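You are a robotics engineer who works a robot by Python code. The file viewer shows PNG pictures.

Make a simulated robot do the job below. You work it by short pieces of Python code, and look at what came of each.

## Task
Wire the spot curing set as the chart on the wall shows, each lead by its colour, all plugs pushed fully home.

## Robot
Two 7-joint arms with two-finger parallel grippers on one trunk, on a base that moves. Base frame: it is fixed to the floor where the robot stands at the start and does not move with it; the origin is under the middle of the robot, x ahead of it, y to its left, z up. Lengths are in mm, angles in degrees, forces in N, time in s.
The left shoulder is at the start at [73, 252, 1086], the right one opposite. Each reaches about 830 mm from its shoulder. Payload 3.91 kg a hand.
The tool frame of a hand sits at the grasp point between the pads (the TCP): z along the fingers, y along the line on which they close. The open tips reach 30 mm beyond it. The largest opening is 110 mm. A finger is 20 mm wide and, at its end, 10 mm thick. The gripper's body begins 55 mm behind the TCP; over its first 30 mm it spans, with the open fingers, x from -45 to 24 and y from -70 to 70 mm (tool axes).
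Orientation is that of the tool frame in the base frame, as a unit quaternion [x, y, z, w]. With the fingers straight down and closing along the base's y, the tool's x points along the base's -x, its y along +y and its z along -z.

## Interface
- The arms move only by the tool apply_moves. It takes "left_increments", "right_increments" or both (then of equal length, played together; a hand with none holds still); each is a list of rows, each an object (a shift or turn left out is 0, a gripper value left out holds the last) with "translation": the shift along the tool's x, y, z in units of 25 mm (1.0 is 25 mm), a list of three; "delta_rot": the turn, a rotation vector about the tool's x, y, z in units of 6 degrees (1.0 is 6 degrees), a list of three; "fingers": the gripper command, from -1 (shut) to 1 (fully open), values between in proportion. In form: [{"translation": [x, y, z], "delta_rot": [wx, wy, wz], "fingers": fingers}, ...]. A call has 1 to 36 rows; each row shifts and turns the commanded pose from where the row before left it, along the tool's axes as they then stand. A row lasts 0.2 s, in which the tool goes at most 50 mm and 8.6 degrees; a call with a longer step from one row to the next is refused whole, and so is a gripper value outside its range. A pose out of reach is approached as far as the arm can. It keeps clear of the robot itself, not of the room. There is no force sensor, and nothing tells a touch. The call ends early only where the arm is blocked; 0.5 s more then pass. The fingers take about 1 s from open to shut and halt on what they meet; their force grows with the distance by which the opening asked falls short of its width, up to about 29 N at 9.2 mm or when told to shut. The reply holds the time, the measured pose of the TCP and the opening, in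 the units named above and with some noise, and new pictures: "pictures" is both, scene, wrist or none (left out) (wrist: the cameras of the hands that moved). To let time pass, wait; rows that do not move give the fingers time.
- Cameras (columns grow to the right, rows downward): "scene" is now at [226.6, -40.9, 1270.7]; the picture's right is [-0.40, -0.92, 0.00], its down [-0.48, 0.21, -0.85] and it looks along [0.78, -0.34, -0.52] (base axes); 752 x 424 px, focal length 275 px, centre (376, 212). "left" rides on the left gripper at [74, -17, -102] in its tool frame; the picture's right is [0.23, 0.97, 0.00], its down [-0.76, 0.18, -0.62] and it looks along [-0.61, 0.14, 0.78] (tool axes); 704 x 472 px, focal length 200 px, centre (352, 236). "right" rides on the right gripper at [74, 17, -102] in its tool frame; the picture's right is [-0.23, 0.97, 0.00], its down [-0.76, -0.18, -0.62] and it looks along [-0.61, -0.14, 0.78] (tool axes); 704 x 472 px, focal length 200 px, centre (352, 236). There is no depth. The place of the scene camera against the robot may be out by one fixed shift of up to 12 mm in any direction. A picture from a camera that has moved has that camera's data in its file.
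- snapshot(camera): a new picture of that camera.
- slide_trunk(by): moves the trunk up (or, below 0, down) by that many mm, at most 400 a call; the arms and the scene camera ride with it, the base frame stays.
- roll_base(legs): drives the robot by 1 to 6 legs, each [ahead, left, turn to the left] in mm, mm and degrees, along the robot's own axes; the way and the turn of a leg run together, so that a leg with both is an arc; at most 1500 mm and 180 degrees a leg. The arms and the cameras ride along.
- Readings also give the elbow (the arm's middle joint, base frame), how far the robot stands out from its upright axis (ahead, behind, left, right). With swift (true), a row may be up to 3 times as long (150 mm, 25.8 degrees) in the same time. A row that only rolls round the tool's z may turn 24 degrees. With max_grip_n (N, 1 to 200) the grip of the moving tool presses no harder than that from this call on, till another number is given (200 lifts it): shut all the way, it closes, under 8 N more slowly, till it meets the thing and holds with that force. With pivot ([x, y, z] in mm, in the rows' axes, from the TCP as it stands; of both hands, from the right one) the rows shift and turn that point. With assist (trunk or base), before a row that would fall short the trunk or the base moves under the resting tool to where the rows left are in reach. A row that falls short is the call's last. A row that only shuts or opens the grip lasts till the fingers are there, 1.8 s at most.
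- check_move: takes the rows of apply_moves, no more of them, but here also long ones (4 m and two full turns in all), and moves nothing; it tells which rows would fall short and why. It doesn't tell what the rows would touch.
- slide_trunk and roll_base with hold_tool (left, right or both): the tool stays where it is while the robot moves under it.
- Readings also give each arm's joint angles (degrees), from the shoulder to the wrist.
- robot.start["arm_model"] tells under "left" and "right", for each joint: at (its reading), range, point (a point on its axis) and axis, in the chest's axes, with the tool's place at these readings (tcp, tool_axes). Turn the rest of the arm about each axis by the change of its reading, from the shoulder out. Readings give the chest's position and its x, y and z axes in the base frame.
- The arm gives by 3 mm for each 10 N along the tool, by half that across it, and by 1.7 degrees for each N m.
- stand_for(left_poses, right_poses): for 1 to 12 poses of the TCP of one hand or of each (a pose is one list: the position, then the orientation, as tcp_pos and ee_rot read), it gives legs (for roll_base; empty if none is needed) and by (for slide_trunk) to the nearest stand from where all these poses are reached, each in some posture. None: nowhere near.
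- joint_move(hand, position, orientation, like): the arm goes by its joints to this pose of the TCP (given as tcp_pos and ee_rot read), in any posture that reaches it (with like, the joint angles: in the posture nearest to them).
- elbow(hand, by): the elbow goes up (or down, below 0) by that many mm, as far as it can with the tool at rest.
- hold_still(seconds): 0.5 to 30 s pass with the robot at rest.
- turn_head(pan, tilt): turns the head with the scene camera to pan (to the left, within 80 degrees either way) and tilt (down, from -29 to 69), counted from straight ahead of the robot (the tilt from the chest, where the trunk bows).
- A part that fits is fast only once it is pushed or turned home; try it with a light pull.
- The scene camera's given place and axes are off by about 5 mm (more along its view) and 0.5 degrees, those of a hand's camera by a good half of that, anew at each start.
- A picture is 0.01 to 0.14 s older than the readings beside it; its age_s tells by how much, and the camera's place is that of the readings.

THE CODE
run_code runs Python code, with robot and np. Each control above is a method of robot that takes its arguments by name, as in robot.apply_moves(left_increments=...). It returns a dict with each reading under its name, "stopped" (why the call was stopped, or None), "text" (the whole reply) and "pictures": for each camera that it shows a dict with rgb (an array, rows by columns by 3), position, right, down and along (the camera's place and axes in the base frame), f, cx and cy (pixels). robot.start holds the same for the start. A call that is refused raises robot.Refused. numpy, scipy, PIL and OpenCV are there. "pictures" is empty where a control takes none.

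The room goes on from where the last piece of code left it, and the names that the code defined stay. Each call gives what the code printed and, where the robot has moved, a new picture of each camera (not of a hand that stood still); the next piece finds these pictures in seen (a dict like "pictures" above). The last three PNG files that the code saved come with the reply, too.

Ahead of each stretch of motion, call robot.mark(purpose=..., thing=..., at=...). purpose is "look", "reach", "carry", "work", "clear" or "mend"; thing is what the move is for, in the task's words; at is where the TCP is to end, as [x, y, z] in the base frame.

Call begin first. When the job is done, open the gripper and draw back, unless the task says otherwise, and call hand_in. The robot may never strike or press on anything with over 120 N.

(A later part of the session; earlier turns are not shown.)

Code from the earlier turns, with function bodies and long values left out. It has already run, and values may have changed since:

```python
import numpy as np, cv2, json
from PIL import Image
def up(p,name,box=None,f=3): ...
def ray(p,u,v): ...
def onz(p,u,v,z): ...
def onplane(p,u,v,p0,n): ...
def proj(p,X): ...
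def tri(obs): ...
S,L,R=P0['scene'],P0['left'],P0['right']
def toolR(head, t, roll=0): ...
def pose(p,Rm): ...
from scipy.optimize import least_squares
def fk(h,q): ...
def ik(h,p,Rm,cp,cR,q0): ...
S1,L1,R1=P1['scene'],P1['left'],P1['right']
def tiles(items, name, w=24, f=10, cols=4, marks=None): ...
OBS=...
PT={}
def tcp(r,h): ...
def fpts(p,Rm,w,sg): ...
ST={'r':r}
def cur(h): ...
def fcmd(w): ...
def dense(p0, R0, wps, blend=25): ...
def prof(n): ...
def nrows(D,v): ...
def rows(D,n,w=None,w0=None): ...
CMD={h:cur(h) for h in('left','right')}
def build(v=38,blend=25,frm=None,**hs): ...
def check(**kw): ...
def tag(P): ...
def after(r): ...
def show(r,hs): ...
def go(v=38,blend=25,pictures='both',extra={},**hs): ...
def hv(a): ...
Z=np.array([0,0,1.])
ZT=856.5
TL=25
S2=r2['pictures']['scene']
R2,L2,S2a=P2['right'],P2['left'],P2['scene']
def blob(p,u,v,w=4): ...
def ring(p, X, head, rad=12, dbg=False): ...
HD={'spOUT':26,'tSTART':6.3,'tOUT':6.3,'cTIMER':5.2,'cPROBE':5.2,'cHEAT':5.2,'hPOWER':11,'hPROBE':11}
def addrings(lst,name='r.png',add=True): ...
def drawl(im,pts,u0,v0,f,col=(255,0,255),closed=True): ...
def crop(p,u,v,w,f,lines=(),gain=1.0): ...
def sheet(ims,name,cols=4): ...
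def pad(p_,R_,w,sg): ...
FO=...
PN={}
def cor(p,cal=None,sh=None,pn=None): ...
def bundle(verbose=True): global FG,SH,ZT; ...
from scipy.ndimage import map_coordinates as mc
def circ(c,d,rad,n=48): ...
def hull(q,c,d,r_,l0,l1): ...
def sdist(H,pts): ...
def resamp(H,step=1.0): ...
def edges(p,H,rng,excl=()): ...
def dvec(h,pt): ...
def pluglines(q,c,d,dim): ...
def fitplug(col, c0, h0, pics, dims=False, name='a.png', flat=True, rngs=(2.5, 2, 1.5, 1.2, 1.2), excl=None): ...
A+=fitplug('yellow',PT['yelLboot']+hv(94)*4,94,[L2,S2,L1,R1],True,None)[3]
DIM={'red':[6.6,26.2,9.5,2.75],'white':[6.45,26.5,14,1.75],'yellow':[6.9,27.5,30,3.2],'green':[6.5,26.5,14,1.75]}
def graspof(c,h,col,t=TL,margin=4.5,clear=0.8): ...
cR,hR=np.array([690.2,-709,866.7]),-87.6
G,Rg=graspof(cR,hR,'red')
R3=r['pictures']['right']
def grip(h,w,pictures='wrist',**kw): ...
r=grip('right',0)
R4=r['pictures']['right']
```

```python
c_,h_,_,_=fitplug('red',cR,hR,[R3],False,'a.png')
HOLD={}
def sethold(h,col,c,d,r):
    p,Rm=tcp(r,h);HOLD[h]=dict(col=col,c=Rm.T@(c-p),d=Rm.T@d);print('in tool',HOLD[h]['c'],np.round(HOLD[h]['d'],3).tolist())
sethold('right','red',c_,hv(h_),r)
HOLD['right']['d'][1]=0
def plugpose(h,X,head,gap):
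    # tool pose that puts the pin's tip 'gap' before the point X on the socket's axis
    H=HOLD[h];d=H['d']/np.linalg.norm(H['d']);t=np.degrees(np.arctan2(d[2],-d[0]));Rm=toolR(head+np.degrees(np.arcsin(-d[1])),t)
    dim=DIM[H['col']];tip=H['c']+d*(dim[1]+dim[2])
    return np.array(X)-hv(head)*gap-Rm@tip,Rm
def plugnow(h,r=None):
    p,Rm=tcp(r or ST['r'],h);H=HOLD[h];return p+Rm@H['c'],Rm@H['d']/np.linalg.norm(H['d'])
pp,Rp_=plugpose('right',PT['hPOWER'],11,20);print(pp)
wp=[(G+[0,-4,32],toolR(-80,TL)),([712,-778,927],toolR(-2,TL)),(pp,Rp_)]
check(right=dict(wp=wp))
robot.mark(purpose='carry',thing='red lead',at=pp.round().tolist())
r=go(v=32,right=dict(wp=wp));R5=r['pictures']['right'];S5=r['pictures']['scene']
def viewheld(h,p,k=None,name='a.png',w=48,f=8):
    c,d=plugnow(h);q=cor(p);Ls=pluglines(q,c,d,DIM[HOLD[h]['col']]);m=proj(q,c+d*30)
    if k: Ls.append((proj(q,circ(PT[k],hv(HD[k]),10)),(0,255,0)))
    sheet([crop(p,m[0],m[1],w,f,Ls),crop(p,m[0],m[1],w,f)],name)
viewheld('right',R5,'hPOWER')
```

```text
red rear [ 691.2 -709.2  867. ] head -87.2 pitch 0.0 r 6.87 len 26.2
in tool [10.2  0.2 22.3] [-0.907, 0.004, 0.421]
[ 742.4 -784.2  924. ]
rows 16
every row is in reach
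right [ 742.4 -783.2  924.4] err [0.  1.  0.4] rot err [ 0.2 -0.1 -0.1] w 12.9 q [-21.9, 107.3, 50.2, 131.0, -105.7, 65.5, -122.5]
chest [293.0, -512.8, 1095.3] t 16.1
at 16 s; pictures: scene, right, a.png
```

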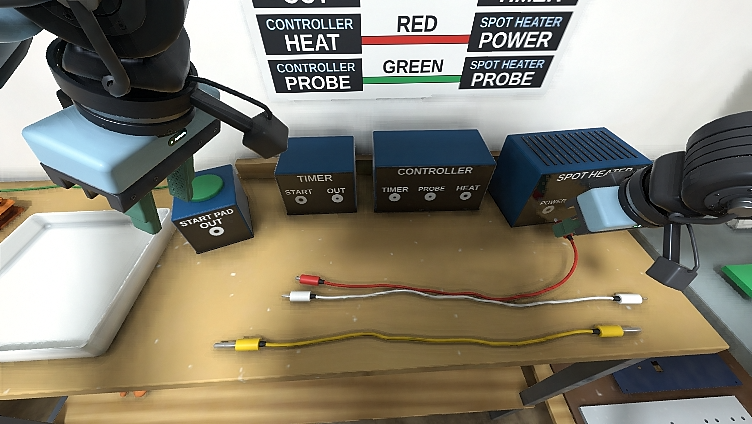

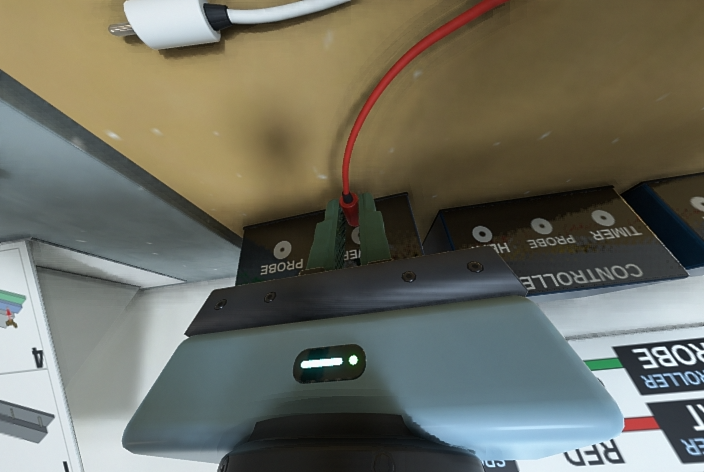

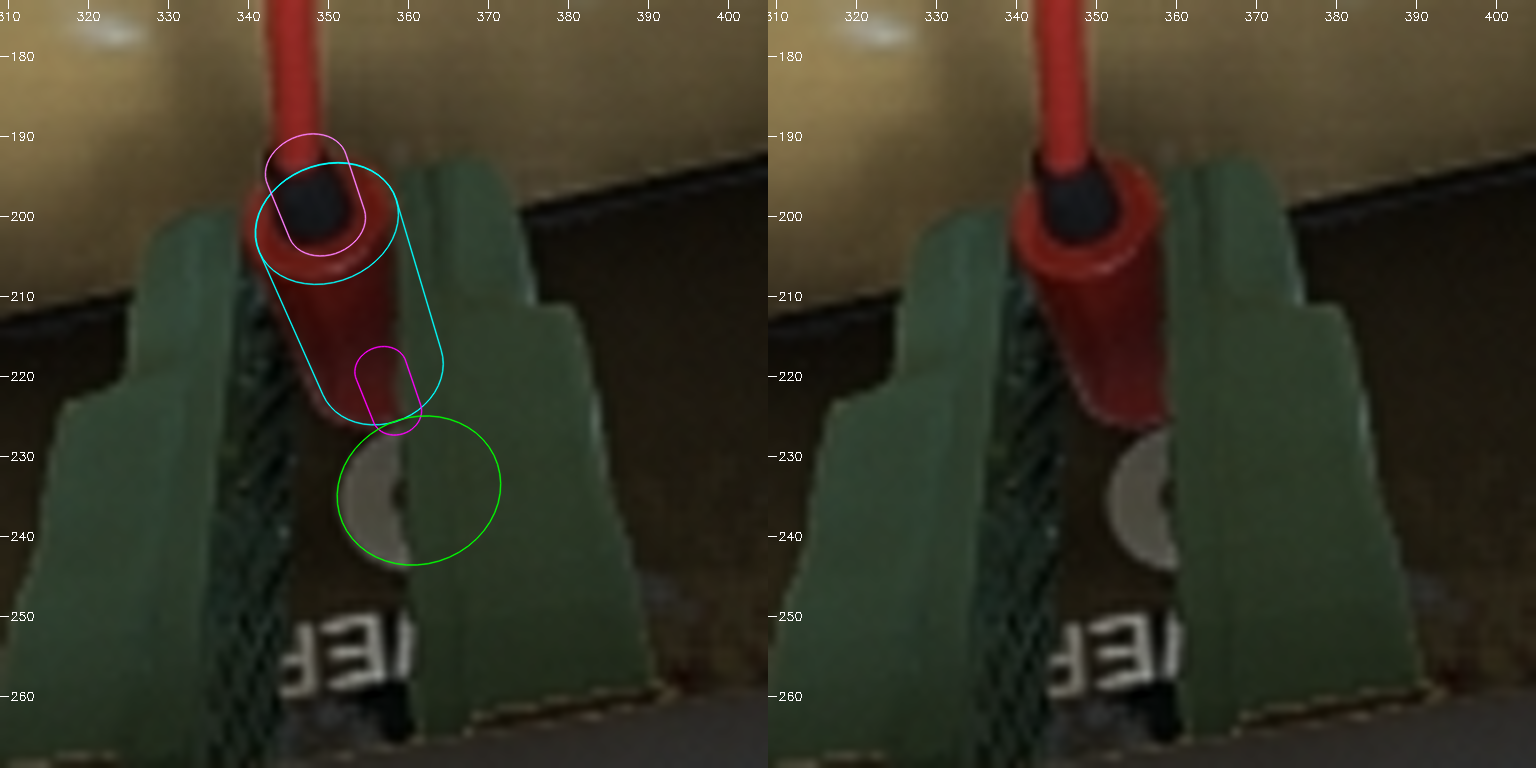

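```python
def camM(q): return np.array([q['right'],q['down'],q['along']]).T
def hold_from(h,col,c,d,p):
    # keep the plug's pose in the camera's frame (it rides with the hand)
    q=cor(p);M=camM(q);HOLD[h]=dict(HOLD.get(h,{}),col=col,cc=M.T@(c-q['position']),dc=M.T@d)
def plugcam(h,p):
    q=cor(p);M=camM(q);return q['position']+M@HOLD[h]['cc'],M@HOLD[h]['dc']
hold_from('right','red',c_,hv(h_),R3)
pR,RR=tcp(r,'right');print('cam in tool',RR.T@(R5['position']-pR))
addrings([('hPROBE',R5),('cHEAT',R5),('cPROBE',R5),('cTIMER',R5),('hPOWER',S5),('cHEAT',S5),('cPROBE',S5),('cTIMER',S5),('tOUT',S5),('tSTART',S5),('spOUT',S5)])
OBS['hPOWER'].append((R5,361.6,234.6))
bundle(['hPOWER','hPROBE','cHEAT','cPROBE','cTIMER'])
def viewheld(h,p,k=None,name='a.png',w=32,f=8,sc=None):
    c,d=plugcam(h,p);dim=DIM[HOLD[h]['col']];ims=[]
    for P in [p]+([sc] if sc else []):
        q=cor(P);Ls=pluglines(q,c,d,dim);m=proj(q,c+d*30)
        if k: Ls.append((proj(q,circ(PT[k],hv(HD[k]),10)),(0,255,0)))
        ims+=[crop(P,m[0],m[1],w,f,Ls,1.4),crop(P,m[0],m[1],w,f,(),1.4)]
    sheet(ims,name,2)
    if k:
        tip=c+d*(dim[1]+dim[2]);e=tip-PT[k];n=hv(HD[k])
        print('tip - socket: along %.1f left %.1f up %.1f | plug head %.1f pitch %.1f'%(e@n,e@hv(HD[k]+90),e[2],np.degrees(np.arctan2(d[1],d[0])),np.degrees(np.arcsin(d[2]))))
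        return e
viewheld('right',R5,'hPOWER',sc=S5,f=10)
```

```text
cam in tool [  73.9   16.7 -101.6]
hPROBE right [282.4 249.8] [-1.37, -1.05, 9.95]
cHEAT right [482.2 234. ] [0.54, -0.55, 10.05]
cPROBE right [541.6 226.1] [1.57, -0.3, 9.91]
cTIMER right [603.  217.9] [2.19, -0.37, 9.91]
hPOWER scene [548.2 209.7] [0.34, -0.08, 9.75]
cHEAT scene [465.5 195.8] [0.29, 0.21, 9.89]
cPROBE scene [430.3 196.6] [0.33, 0.05, 9.98]
cTIMER scene [394.7 197.3] [0.33, -0.16, 10.0]
tOUT scene [337.4 198.3] [0.14, -0.09, 9.94]
tSTART scene [301.  199.9] [0.14, 0.17, 9.96]
spOUT scene [216.7 231.2] [0.15, 0.33, 10.01]
cTIMER [ 813.9 -509.7  899.4] [[0.1, 0.1], [0.1, -0.1], [0.0, -0.1], [-0.1, 0.2], [0.1, 0.0], [0.1, -0.0], [-0.0, 0.1]]
cPROBE [ 819.5 -573.6  899.5] [[-0.0, 0.2], [0.1, 0.1], [0.1, -0.1], [-0.0, -0.0], [0.0, 0.0], [0.0, -0.0]]
cHEAT [ 825.1 -637.1  899.4] [[0.1, -0.1], [-0.0, -0.2], [-0.0, -0.1], [-0.0, -0.0], [-0.0, -0.0], [-0.0, -0.1]]
hPOWER [ 797.6 -772.9  899.8] [[-0.0, -0.1], [-0.2, -0.1], [0.1, 0.1], [0.1, 0.1], [0.0, 0.1], [0.1, -0.1], [-0.0, 0.0], [-0.0, 0.0]]
hPROBE [ 813.7 -854.8  900.2] [[0.2, 0.1], [-0.1, -0.2], [-0.0, 0.1], [0.3, -0.1], [-0.0, 0.1], [-0.1, -0.0]]
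scene [-0.76, -0.35, 2.9, 0.24, 0.17, -0.15]
left [0.18, 0.5, -6.57, 0.1, 0.01, -0.22]
right [0.28, -0.1, -6.78, 0.16, 0.02, 0.04]
shift [-3.2  2.9 -1.7] finger [ 9.5 29.7  0.9] bench 860.45
tip - socket: along -20.0 left 0.4 up -0.8 | plug head 11.2 pitch 0.2
at 16 s; pictures: r.png, a.png
```

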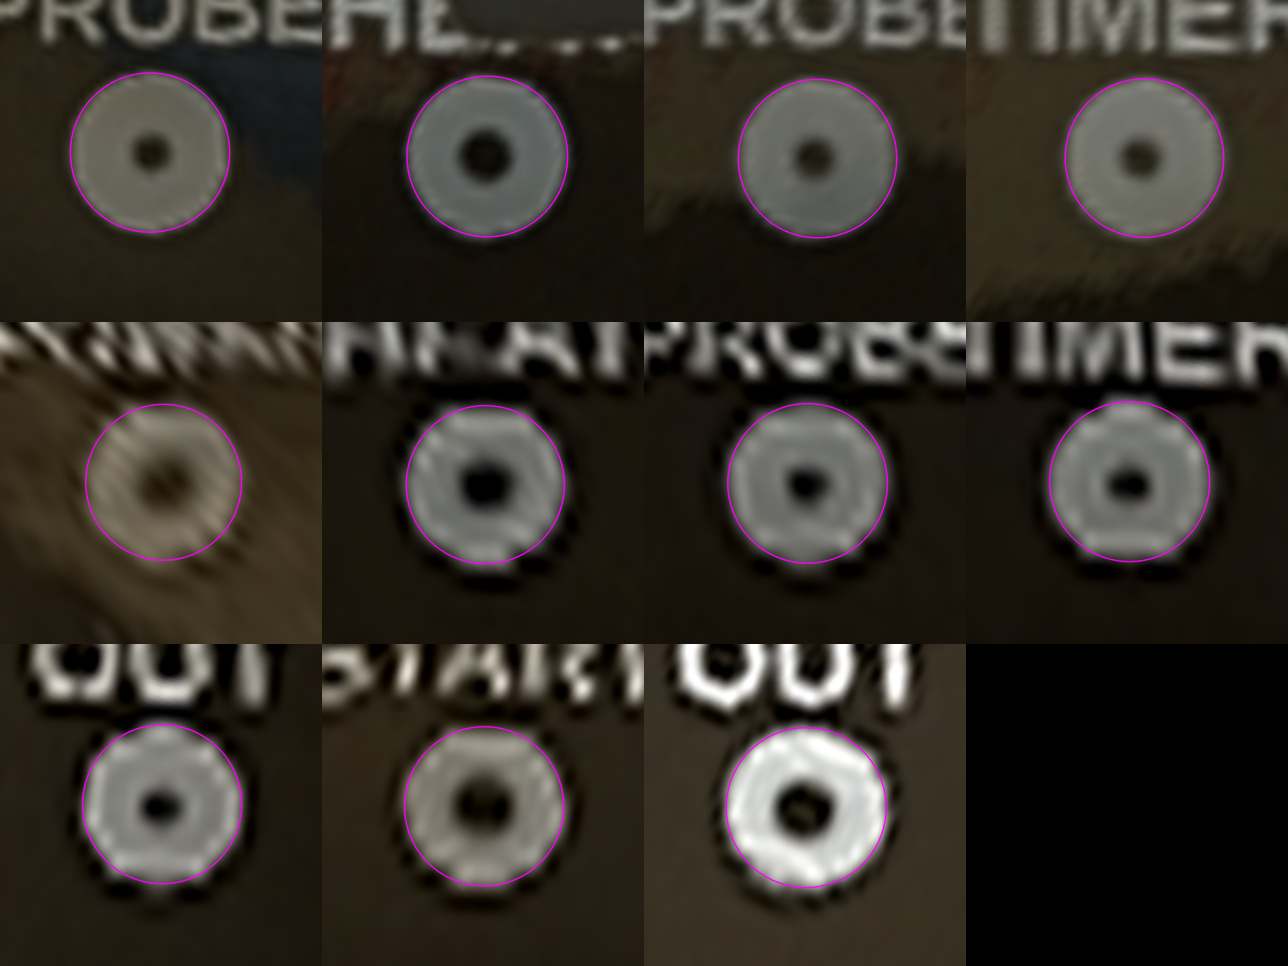

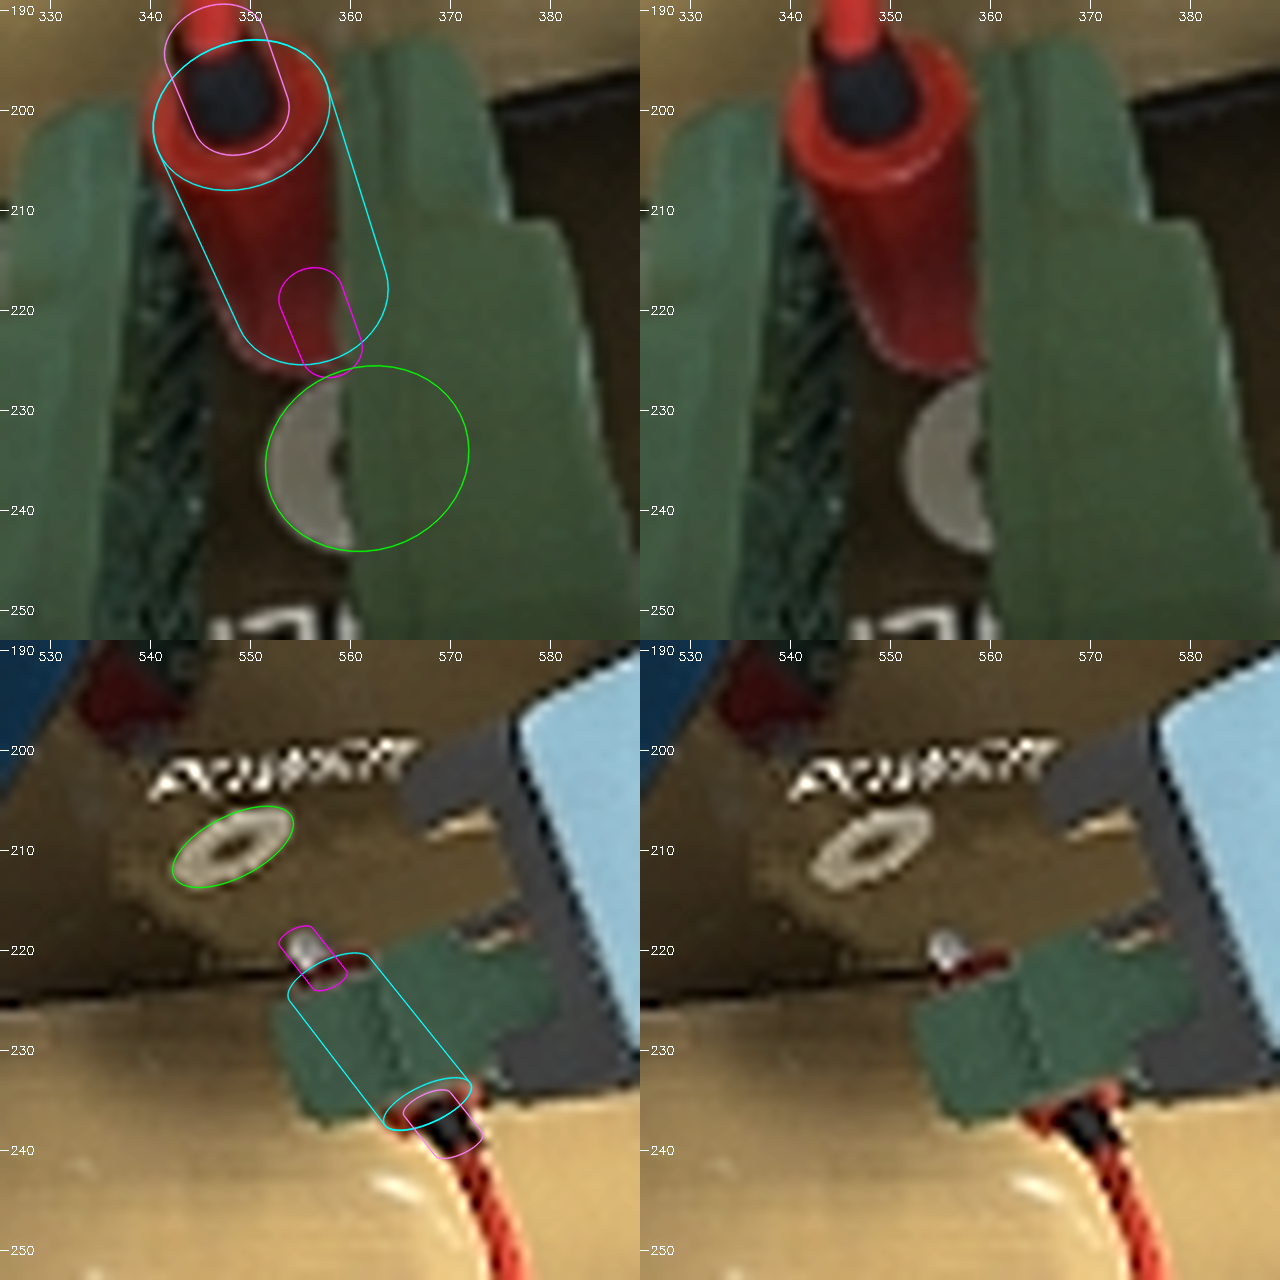

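```python
DIM['red'][0]=6.9
def shift(h,dv,n=3,pictures='both',w=None,Rn=None):
    p,Rm=CMD[h];D=dense(p,Rm,[(p+dv,Rm if Rn is None else Rn)])
    r=robot.apply_moves(pictures=pictures,**{h+'_increments':rows(D,n,w)});after(r);CMD[h]=(p+dv,Rm if Rn is None else Rn);show(r,[h]);return r
n_=hv(11)
robot.mark(purpose='work',thing='red lead',at=(CMD['right'][0]+n_*30).round().tolist())
r=shift('right',n_*17.5+Z*0.4,4);R6=r['pictures']['right'];S6=r['pictures']['scene']
def locate(p,ks,name='r.png'):
    # fit this picture's pose to the known sockets
    obs=[];ims=[]
    for k in ks:
        uv,c,im=ring(p,PT[k],HD[k],dbg=True);obs.append((PT[k],uv));ims.append(im)
    sp=np.array([.5,.5,.5,.07,.07,.07])
    def f(x):
        q=cor(p,pn=x);return np.r_[np.concatenate([(proj(q,X)-uv)/.2 for X,uv in obs]),x/sp]
    rr=least_squares(f,np.zeros(6),loss='soft_l1');PN[id(p)]=rr.x;KEEP.append(p)
    print(p['cam'],'pose fix',np.round(rr.x,2).tolist(),'res',(rr.fun[:-6]*.2).round(1).tolist())
    if name: sheet(ims,name)
KEEP=[]
locate(R6,['hPROBE','cHEAT','cPROBE'],None);locate(S6,['cHEAT','cPROBE','cTIMER','tOUT'],None)
viewheld('right',R6,'hPOWER',sc=S6,f=10)
```

```text
right [ 760.4 -779.4  923.5] err [ 0.9  1.5 -0.9] rot err [ 0.1 -0.3 -0.2] w 12.9 q [-22.7, 110.2, 50.2, 127.5, -104.7, 63.6, -123.2]
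chest [293.0, -512.7, 1095.3] t 17.2
right pose fix [0.09, -0.52, 0.55, 0.02, -0.01, 0.01] res [0.0, -0.0, 0.0, -0.1, -0.1, 0.1]
scene pose fix [-0.05, -0.01, 0.02, 0.0, -0.01, -0.01] res [-0.0, -0.1, -0.0, -0.0, -0.0, 0.0, 0.0, 0.0]
tip - socket: along -2.4 left 0.4 up -0.5 | plug head 11.2 pitch 0.2
at 17 s; pictures: scene, right, a.png
```

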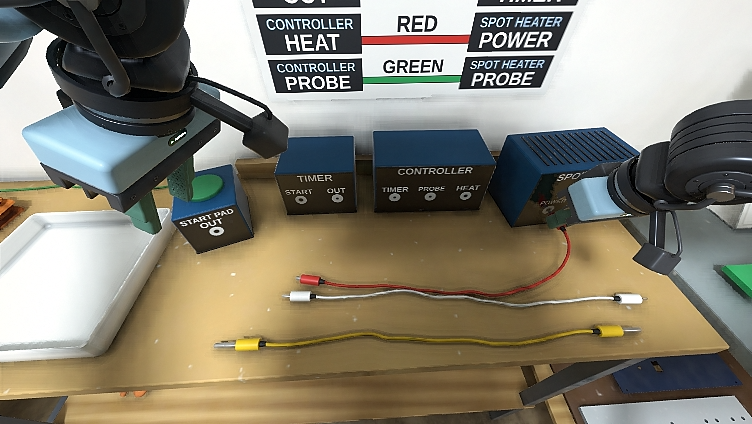

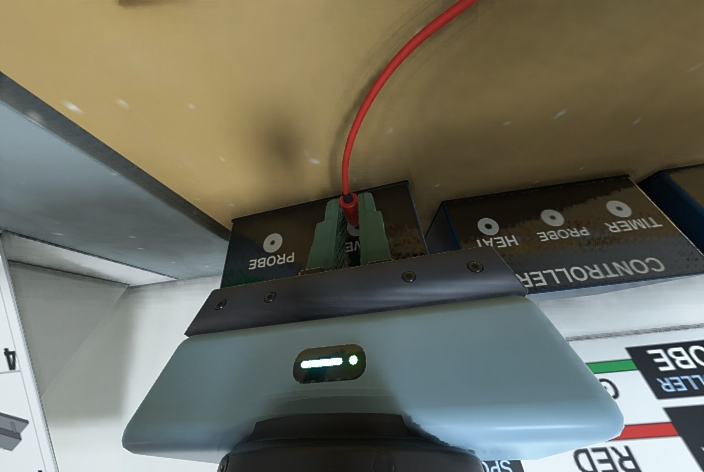

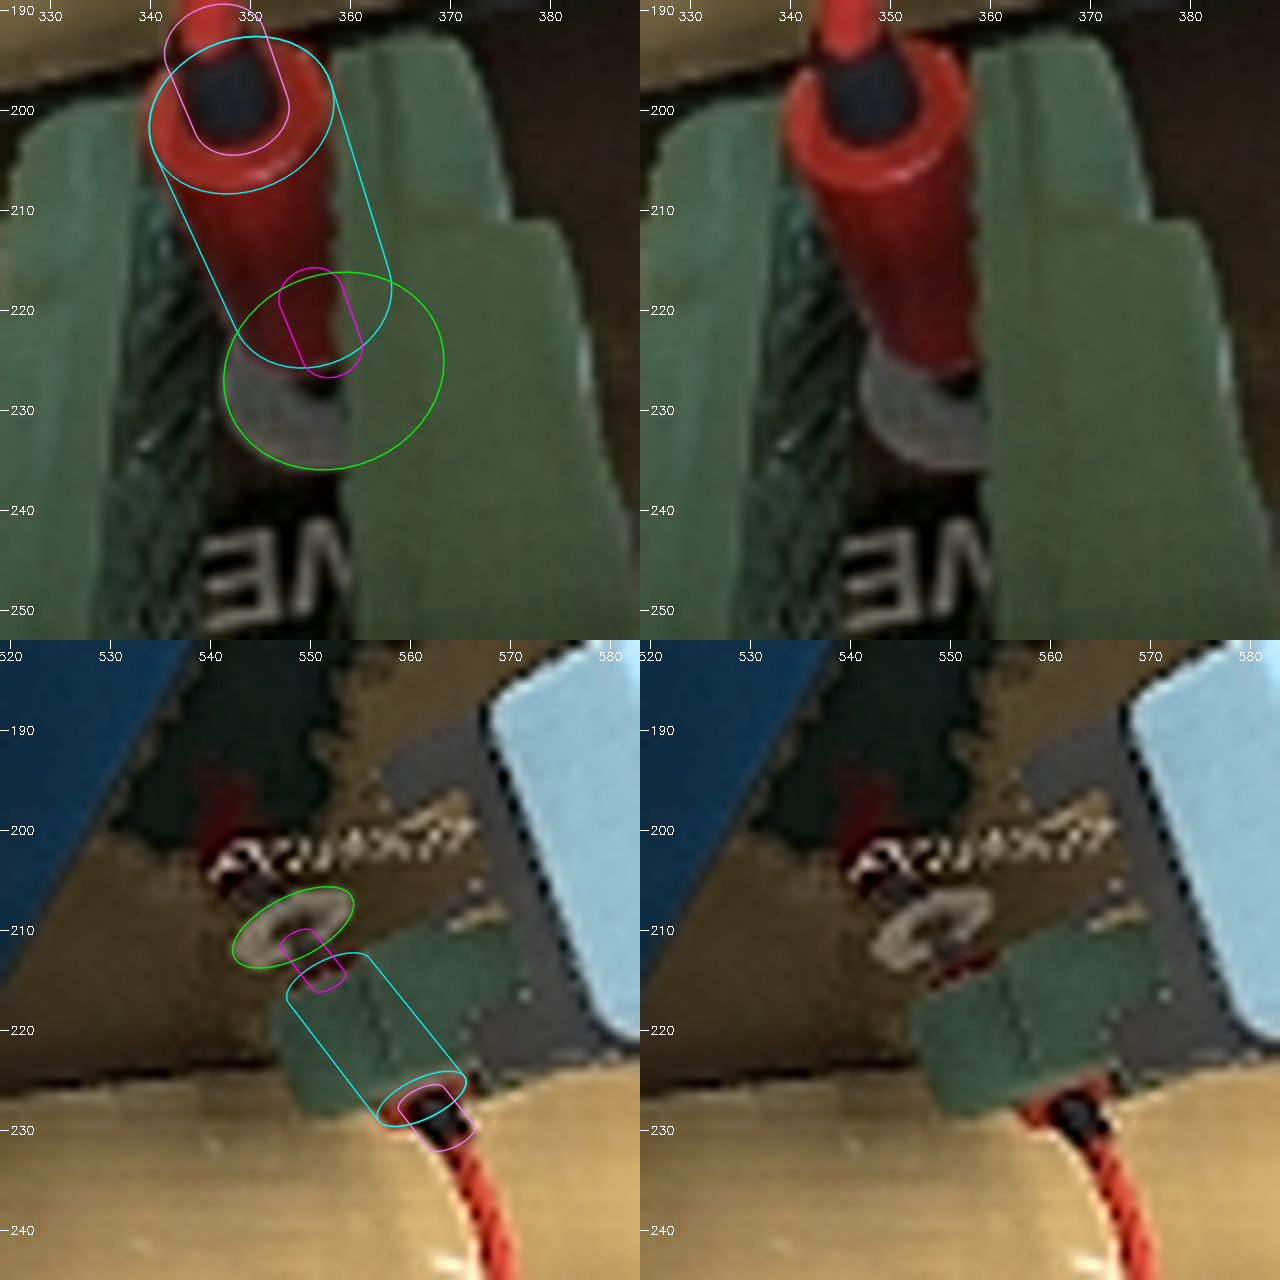

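```python
r=shift('right',n_*15+Z*0.3,6);R7=r['pictures']['right'];S7=r['pictures']['scene']
locate(R7,['cHEAT','cPROBE','cTIMER'],None);locate(S7,['cHEAT','cPROBE','cTIMER','tOUT'],None)
print('heater probe ring shift',ring(R7,PT['hPROBE'],11)[1])
viewheld('right',R7,'hPOWER',sc=S7,f=10)
```

```text
right [ 770.2 -776.9  925.2] err [-4.1  1.1  0.5] rot err [ 0.1  0.3 -0.3] w 12.9 q [-23.3, 112.6, 50.3, 124.6, -103.0, 62.7, -123.9]
chest [291.9, -513.2, 1096.0] t 18.7
right pose fix [-0.16, -1.9, 0.4, 0.03, -0.06, -0.06] res [0.0, -0.0, 0.0, 0.1, -0.1, -0.1]
scene pose fix [-0.06, 0.01, 0.04, -0.0, -0.01, -0.01] res [-0.0, -0.1, 0.0, 0.0, -0.0, 0.0, 0.0, 0.0]
heater probe ring shift [-0.2  0.3 10. ]
tip - socket: along 9.0 left 0.5 up -0.5 | plug head 11.0 pitch -0.4
at 19 s; pictures: scene, right, a.png
```

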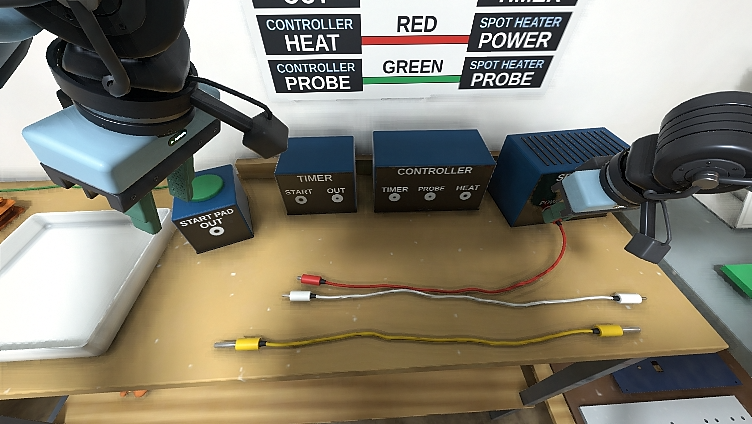

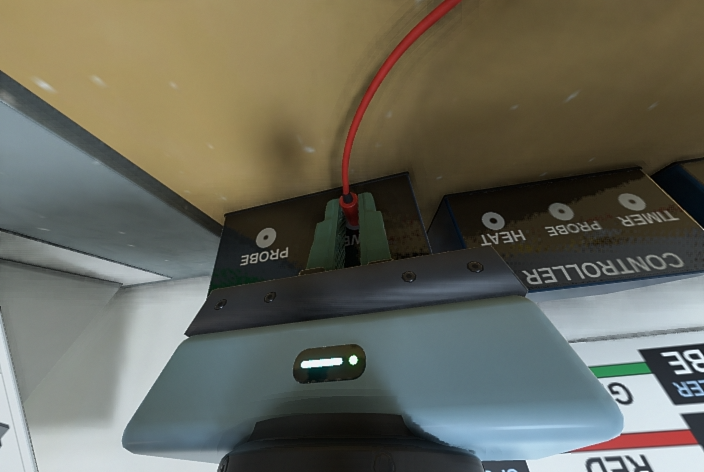

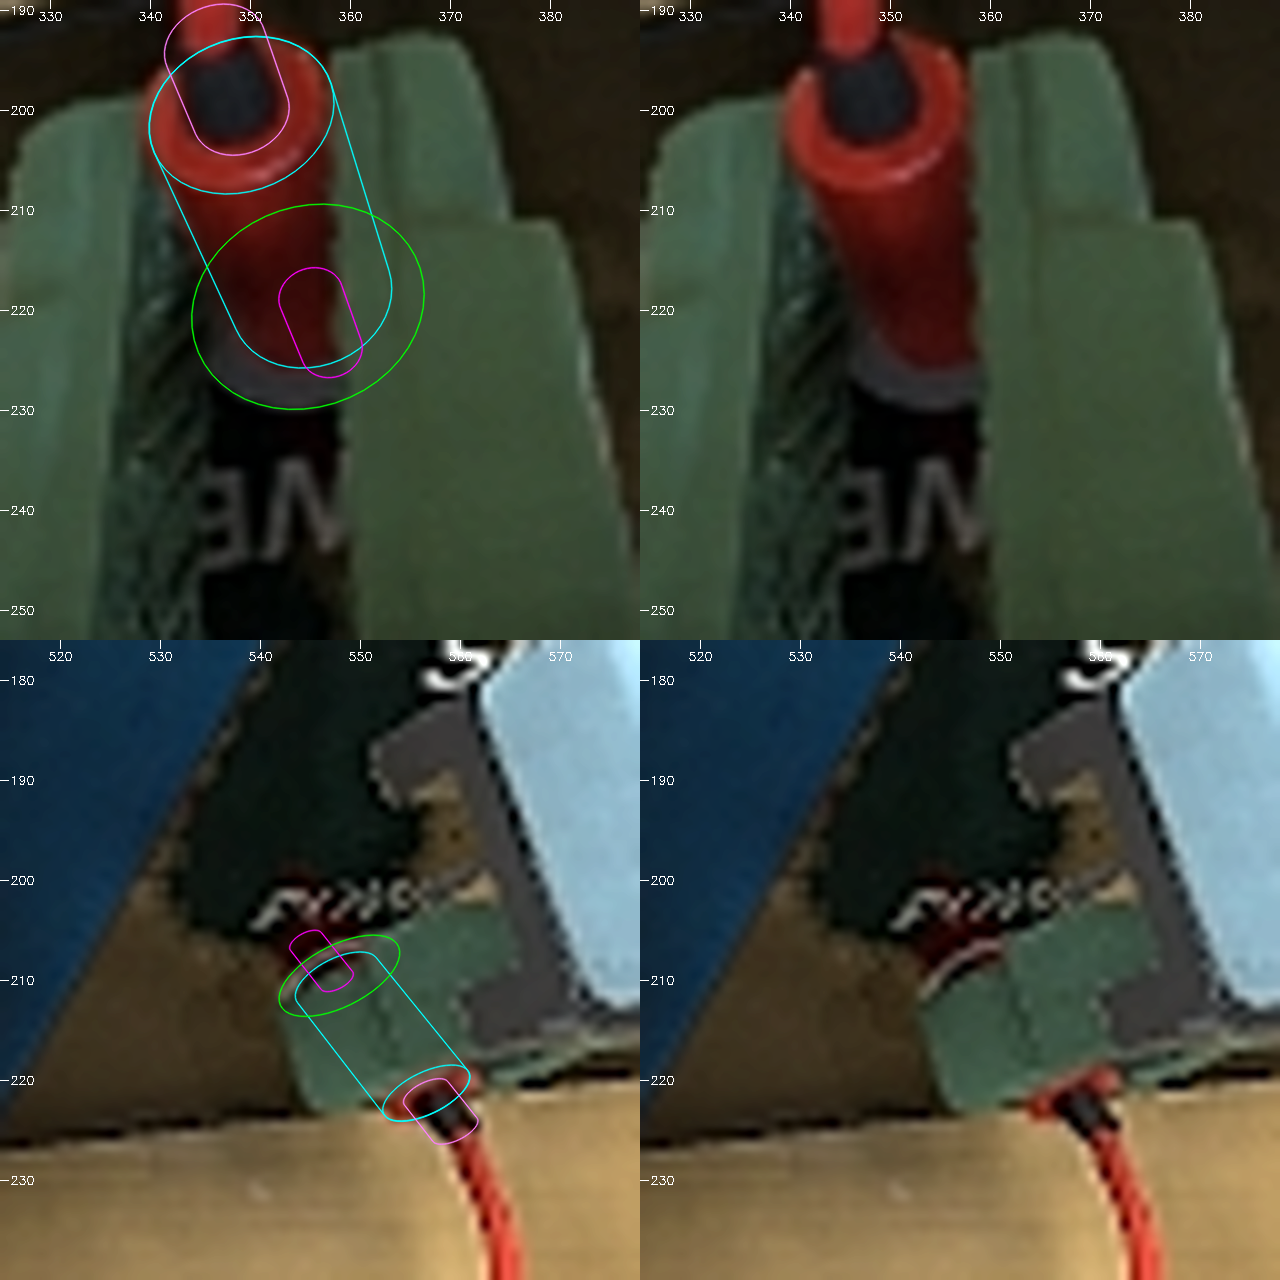

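```python
def depth(h,r,k,ks,name='a.png'):
    p=r['pictures'][h];locate(p,ks,None)
    return viewheld(h,p,k,name=name,f=10)
r=shift('right',n_*3,2,'wrist');depth('right',r,'hPOWER',['hPROBE','cHEAT','cPROBE','cTIMER'])
```

```text
right [ 770.6 -776.9  925.3] err [-6.6  0.5  0.6] rot err [ 0.1  0.6 -0. ] w 12.9 q [-23.4, 112.9, 50.3, 124.2, -102.6, 62.6, -124.2]
chest [290.7, -512.5, 1095.8] t 19.2
right pose fix [0.04, -1.24, -0.13, 0.03, -0.03, 0.01] res [-0.1, -0.0, 0.1, -0.1, 0.0, 0.1, -0.1, -0.0]
tip - socket: along 9.4 left 0.3 up -0.3 | plug head 11.1 pitch -0.6
at 19 s; pictures: scene, a.png
```

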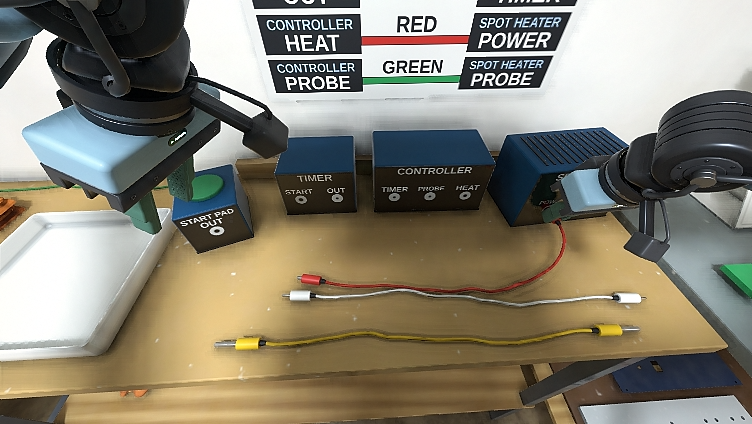

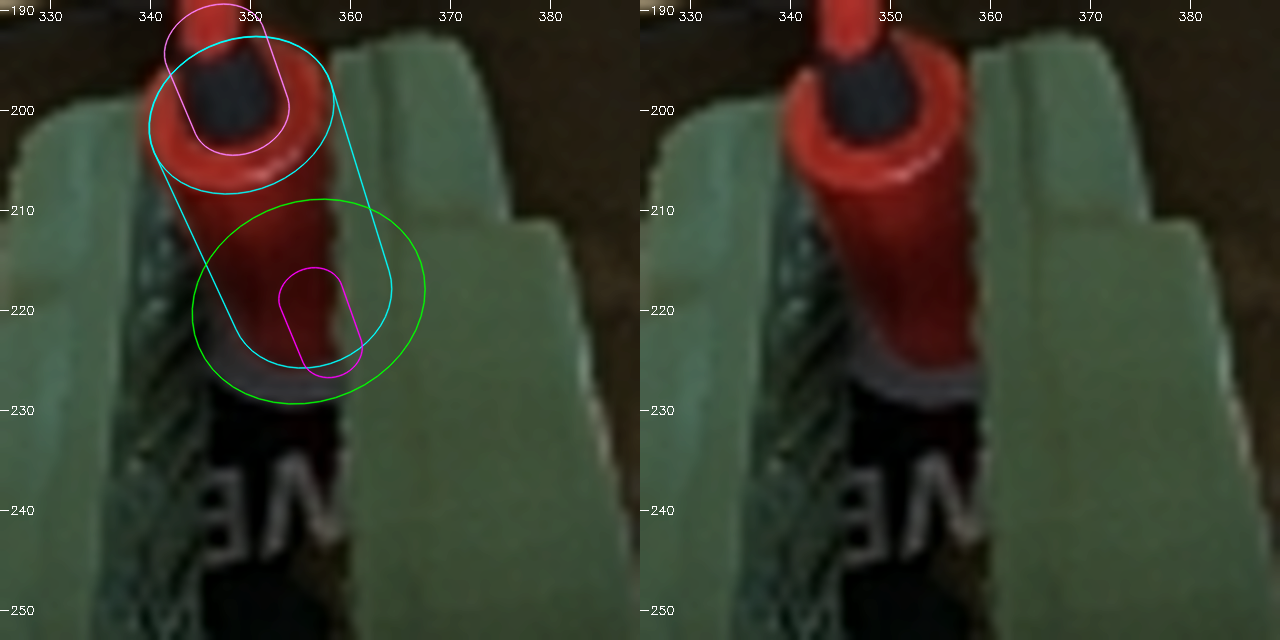

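```python
r=shift('right',-n_*7.8,3,'wrist');depth('right',r,'hPOWER',['hPROBE','cHEAT','cPROBE','cTIMER']);print(r['robot x, y, heading'])
```

```text
right [ 770.3 -777.   924.9] err [0.7 1.9 0.2] rot err [ 0.1 -0.3 -0.3] w 12.9 q [-23.0, 112.1, 50.0, 125.3, -103.9, 62.5, -123.5]
chest [293.4, -512.5, 1095.9] t 20.0
right pose fix [0.28, -0.83, 0.08, 0.02, -0.03, -0.06] res [-0.0, 0.0, 0.2, -0.0, 0.1, -0.0, -0.2, -0.0]
tip - socket: along 9.4 left 0.3 up -0.3 | plug head 11.1 pitch 0.2
[238.5, -521.7, 8.1]
at 20 s; pictures: scene, a.png
```

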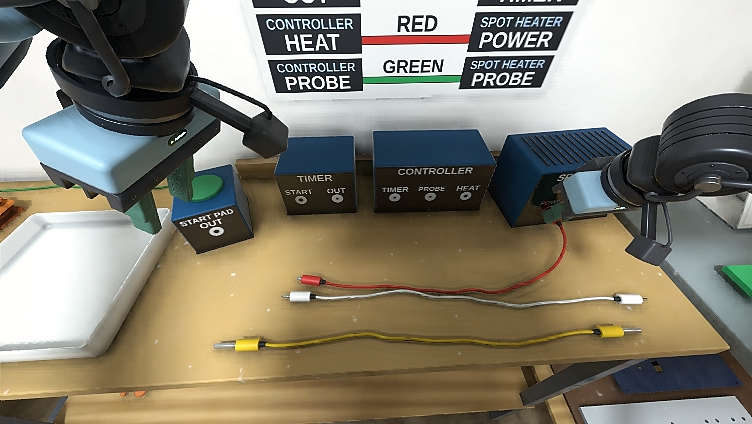

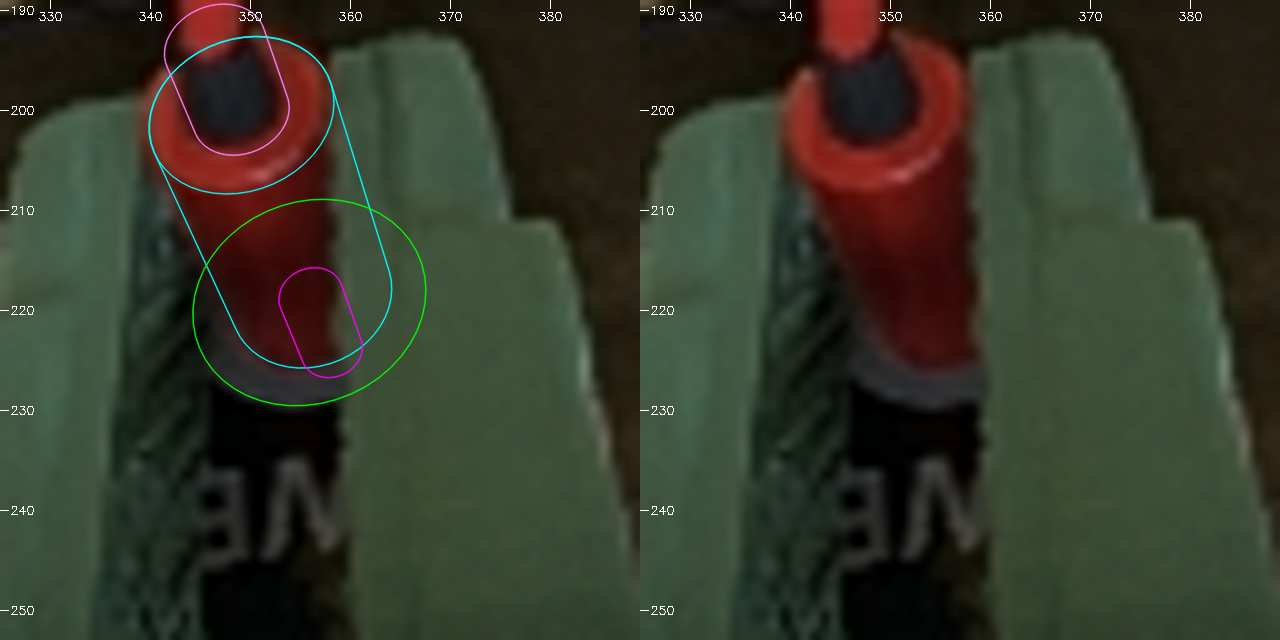

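```python
def snap(c):
    p=robot.snapshot(camera=c)['pictures'][c];p['cam']=c;KEEP.append(p);return p
S8=snap('scene');L8=snap('left');locate(S8,['cHEAT','cPROBE','cTIMER','tOUT','tSTART','spOUT'],None)
def guess(p,a,b,col):
    A,B=onz(cor(p),*a,ZT+7),onz(cor(p),*b,ZT+7);d=B-A;return A,np.degrees(np.arctan2(d[1],d[0]))
up(S8,'b.png',(260,200,660,370),4)
c0,h0=guess(S8,(318.5,281),(300,278),'red')
cRL,hRL,_,i1=fitplug('red',c0,h0,[S8],name=None)
c0,h0=guess(S8,(309.5,296),(290,296),'white')
cWL,hWL,_,i2=fitplug('white',c0,h0,[S8],name=None)
sheet(i1+i2,'a.png')
Image.fromarray(L8['rgb']).save('c.png')
```

```text
scene pose fix [-0.03, -0.06, -0.05, 0.01, -0.01, 0.0] res [0.0, 0.0, 0.0, -0.1, 0.0, 0.0, -0.0, 0.0, -0.0, 0.0, -0.0, -0.0]
red rear [ 658.9 -400.1  867.4] head 84.3 pitch -0.0 r 6.9 len 26.2
white rear [ 634.8 -389.8  866.9] head 93.8 pitch -0.0 r 6.45 len 26.5
at 20 s; pictures: b.png, a.png, c.png
```

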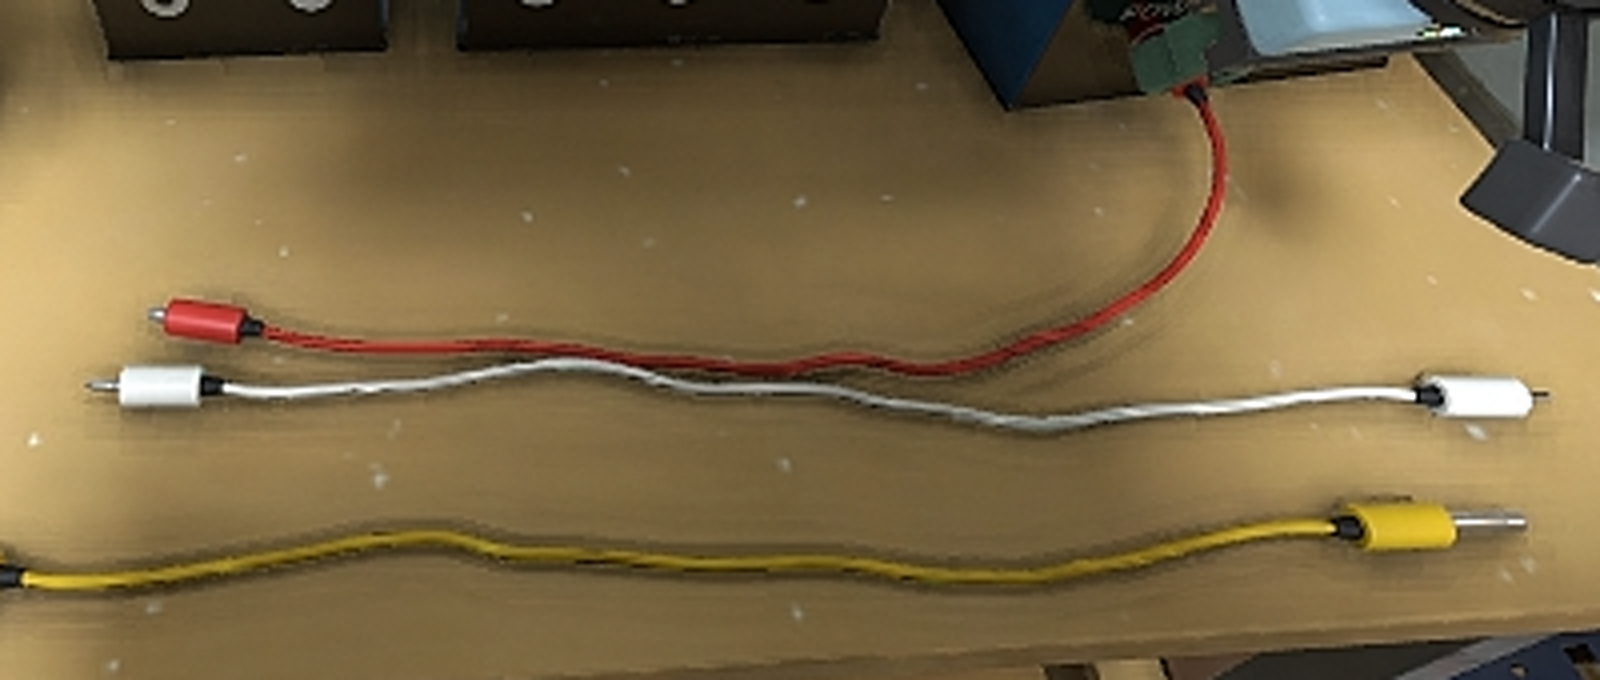

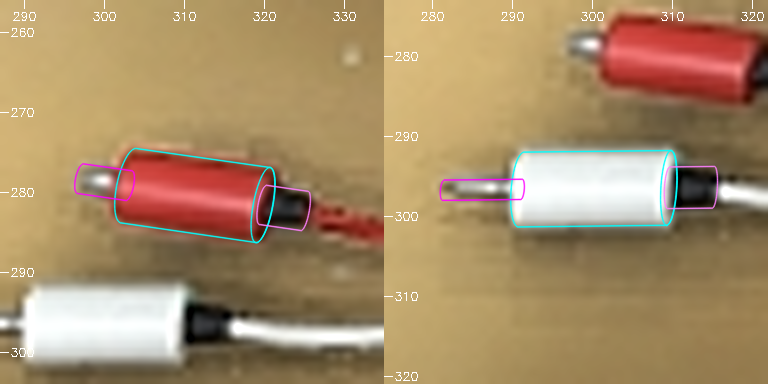

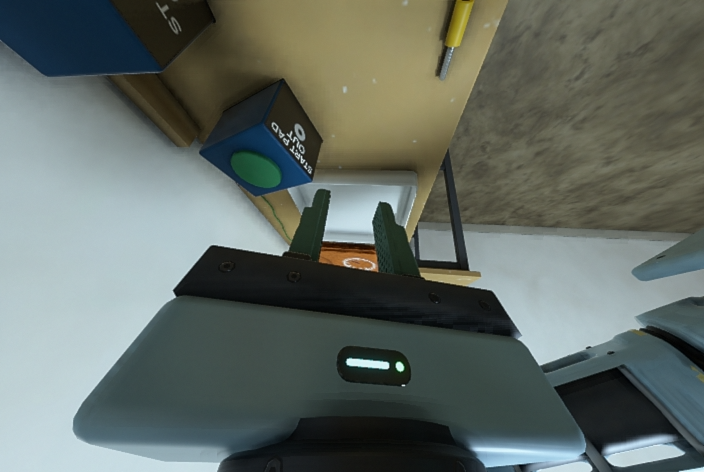

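```python
GL,RgL=graspof(cRL,hRL,'red');GL=GL+hv(hRL-90)*1.3;preL=GL-RgL[:,2]*45
HOLD['left']=dict(col='red',c=np.array([10.2,0,22.3]),d=np.array([-.907,0,.421]))
ph,Rh=plugpose('left',PT['cHEAT'],5.2,-12)
check(left=dict(wp=[(preL,RgL),(GL,RgL),(GL+[0,0,45],toolR(75,TL)),([740,-630,930],toolR(8,TL)),(ph,Rh)]))
robot.mark(purpose='clear',thing='red lead',at=[665,-890,1020])
grip('right',32,'none')
p,Rm=CMD['right']
robot.mark(purpose='reach',thing='red lead',at=GL.round().tolist())
r=go(right=dict(wp=[(p-Rm[:,2]*55,Rm),([665,-890,1020],toolR(-45,TL))]),left=dict(wp=[(preL+Z*45,RgL),(preL,RgL)],w=20))
L9,S9,R9=r['pictures']['left'],r['pictures']['scene'],r['pictures']['right']
c_,h_,_,i1=fitplug('red',cRL,hRL,[L9],name=None,dims=True)
c2,h2,_,i2=fitplug('white',cWL,hWL,[L9],name=None,dims=True)
sheet(i1+i2+[crop(S9,555,215,24,8)],'a.png')
```

```text
rows 21
left hand would fall short: row 17, 20, 21 (row 17: the arm would meet the robot's body; short by 25.0 mm and 7.0 degrees; no clear posture reaches the last pose from here; it does with the base -71.0 mm ahead and -71.0 to the left; it does with the tool turned by [-14.0, -1.0, -6.0] degrees about the base axes; with assist the robot looks for a place from which the rows are in reach)
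right [ 769.5 -778.8  924. ] err [-0.1  0.1 -0.7] rot err [ 0.1  0.2 -0.2] w 31.6 q [-23.0, 112.2, 50.0, 125.1, -103.2, 62.6, -123.9]
chest [292.9, -512.4, 1096.0] t 20.6
right [ 666.3 -888.3 1017.3] err [ 1.3  1.7 -2.7] rot err [0.1 0.1 0.1] w 31.6 q [-2.0, 95.8, 54.4, 136.4, -95.9, 106.1, -80.7]
left [ 657.9 -418.   932.3] err [-0.4  1.2 -1.2] rot err [ 0.1 -0.   0.1] w 20.1 q [141.0, 6.2, -107.0, 103.3, -78.2, 96.4, -11.7]
chest [292.6, -513.0, 1094.9] t 23.5
red rear [ 658.6 -399.7  867.2] head 84.2 pitch -0.0 r 6.75 len 26.6
white rear [ 634.2 -389.6  867.7] head 92.3 pitch 0.0 r 7.24 len 33.1
at 23 s; pictures: scene, right, left, a.png
```

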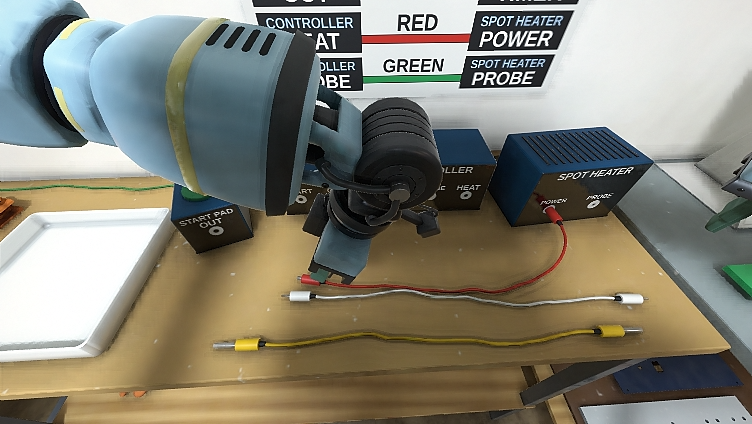

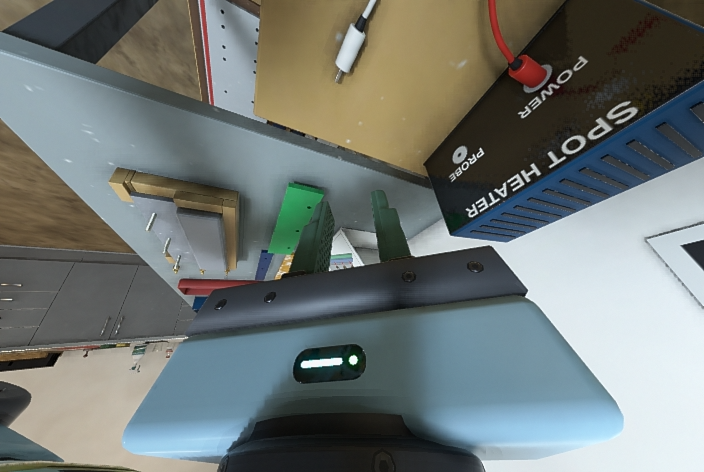

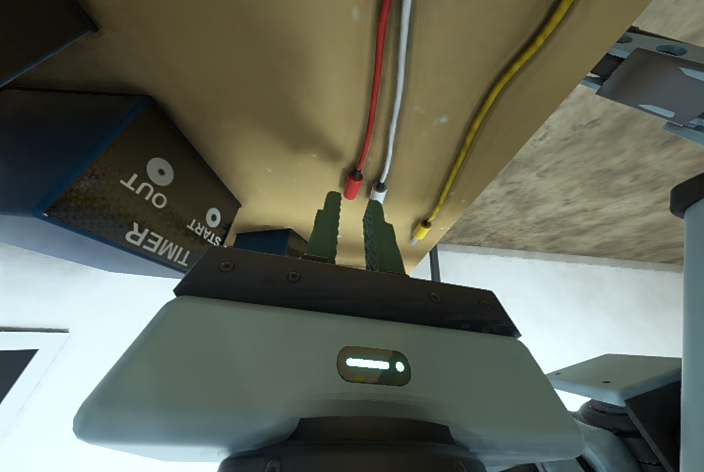

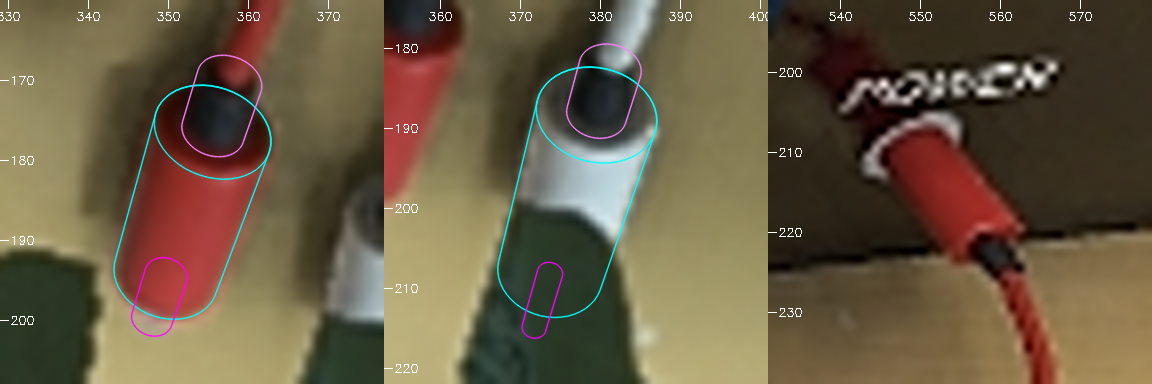

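```python
def plugpose(h,X,head,gap,roll=0):
    H=HOLD[h];d=H['d']/np.linalg.norm(H['d']);t=np.degrees(np.arctan2(d[2],-d[0]));Rm=toolR(head,t,roll)
    dim=DIM[H['col']];tip=H['c']+d*(dim[1]+dim[2])
    return np.array(X)-hv(head)*gap-Rm@tip,Rm
cRL,hRL=c_,h_
GL,RgL=graspof(cRL,hRL,'red');GL=GL+hv(hRL-90)*1.3
for roll in(-15,-22,-30):
    ph,Rh=plugpose('left',PT['cHEAT'],5.2,-15,roll);pq,_=plugpose('left',PT['cHEAT'],5.2,20,roll)
    check(left=dict(wp=[(GL,RgL),(GL+[0,0,40],toolR(78,TL)),([745,-585,935],toolR(15,TL,roll)),(pq,Rh),(ph,Rh)]))
```

```text
rows 16
every row is in reach
rows 16
every row is in reach
rows 16
every row is in reach
at 23 s; pictures: scene
```

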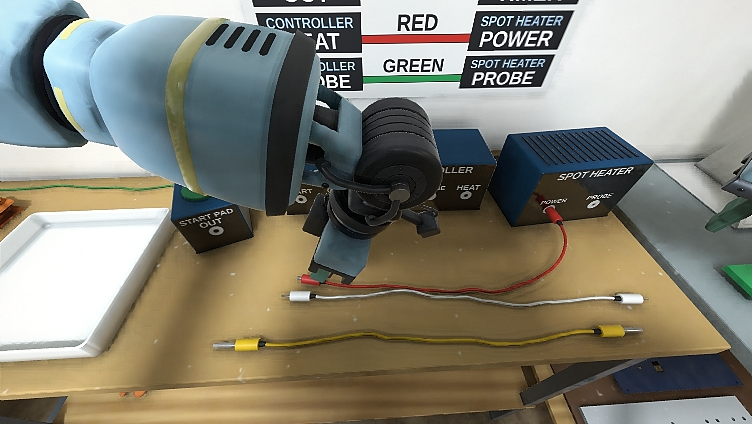

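```python
r=go(v=20,pictures='wrist',left=dict(wp=[(GL+[0.3,-0.8,0.2],RgL)],w=20));L10=r['pictures']['left'];KEEP.append(L10)
c_,h_,_,i1=fitplug('red',cRL,hRL,[L10],name=None)
sheet(i1+[crop(L10,352,205,32,6,(),1.3)],'a.png')
```

```text
left [ 657.8 -398.9  889.6] err [-2.4  1.8 -3.3] rot err [ 0.1 -0.   0.1] w 20.1 q [137.5, 8.1, -111.3, 105.5, -82.9, 92.6, -10.9]
chest [291.9, -513.0, 1096.7] t 24.7
red rear [ 658.7 -399.6  867.5] head 83.2 pitch 0.0 r 7.07 len 26.2
at 25 s; pictures: scene, left, a.png
```

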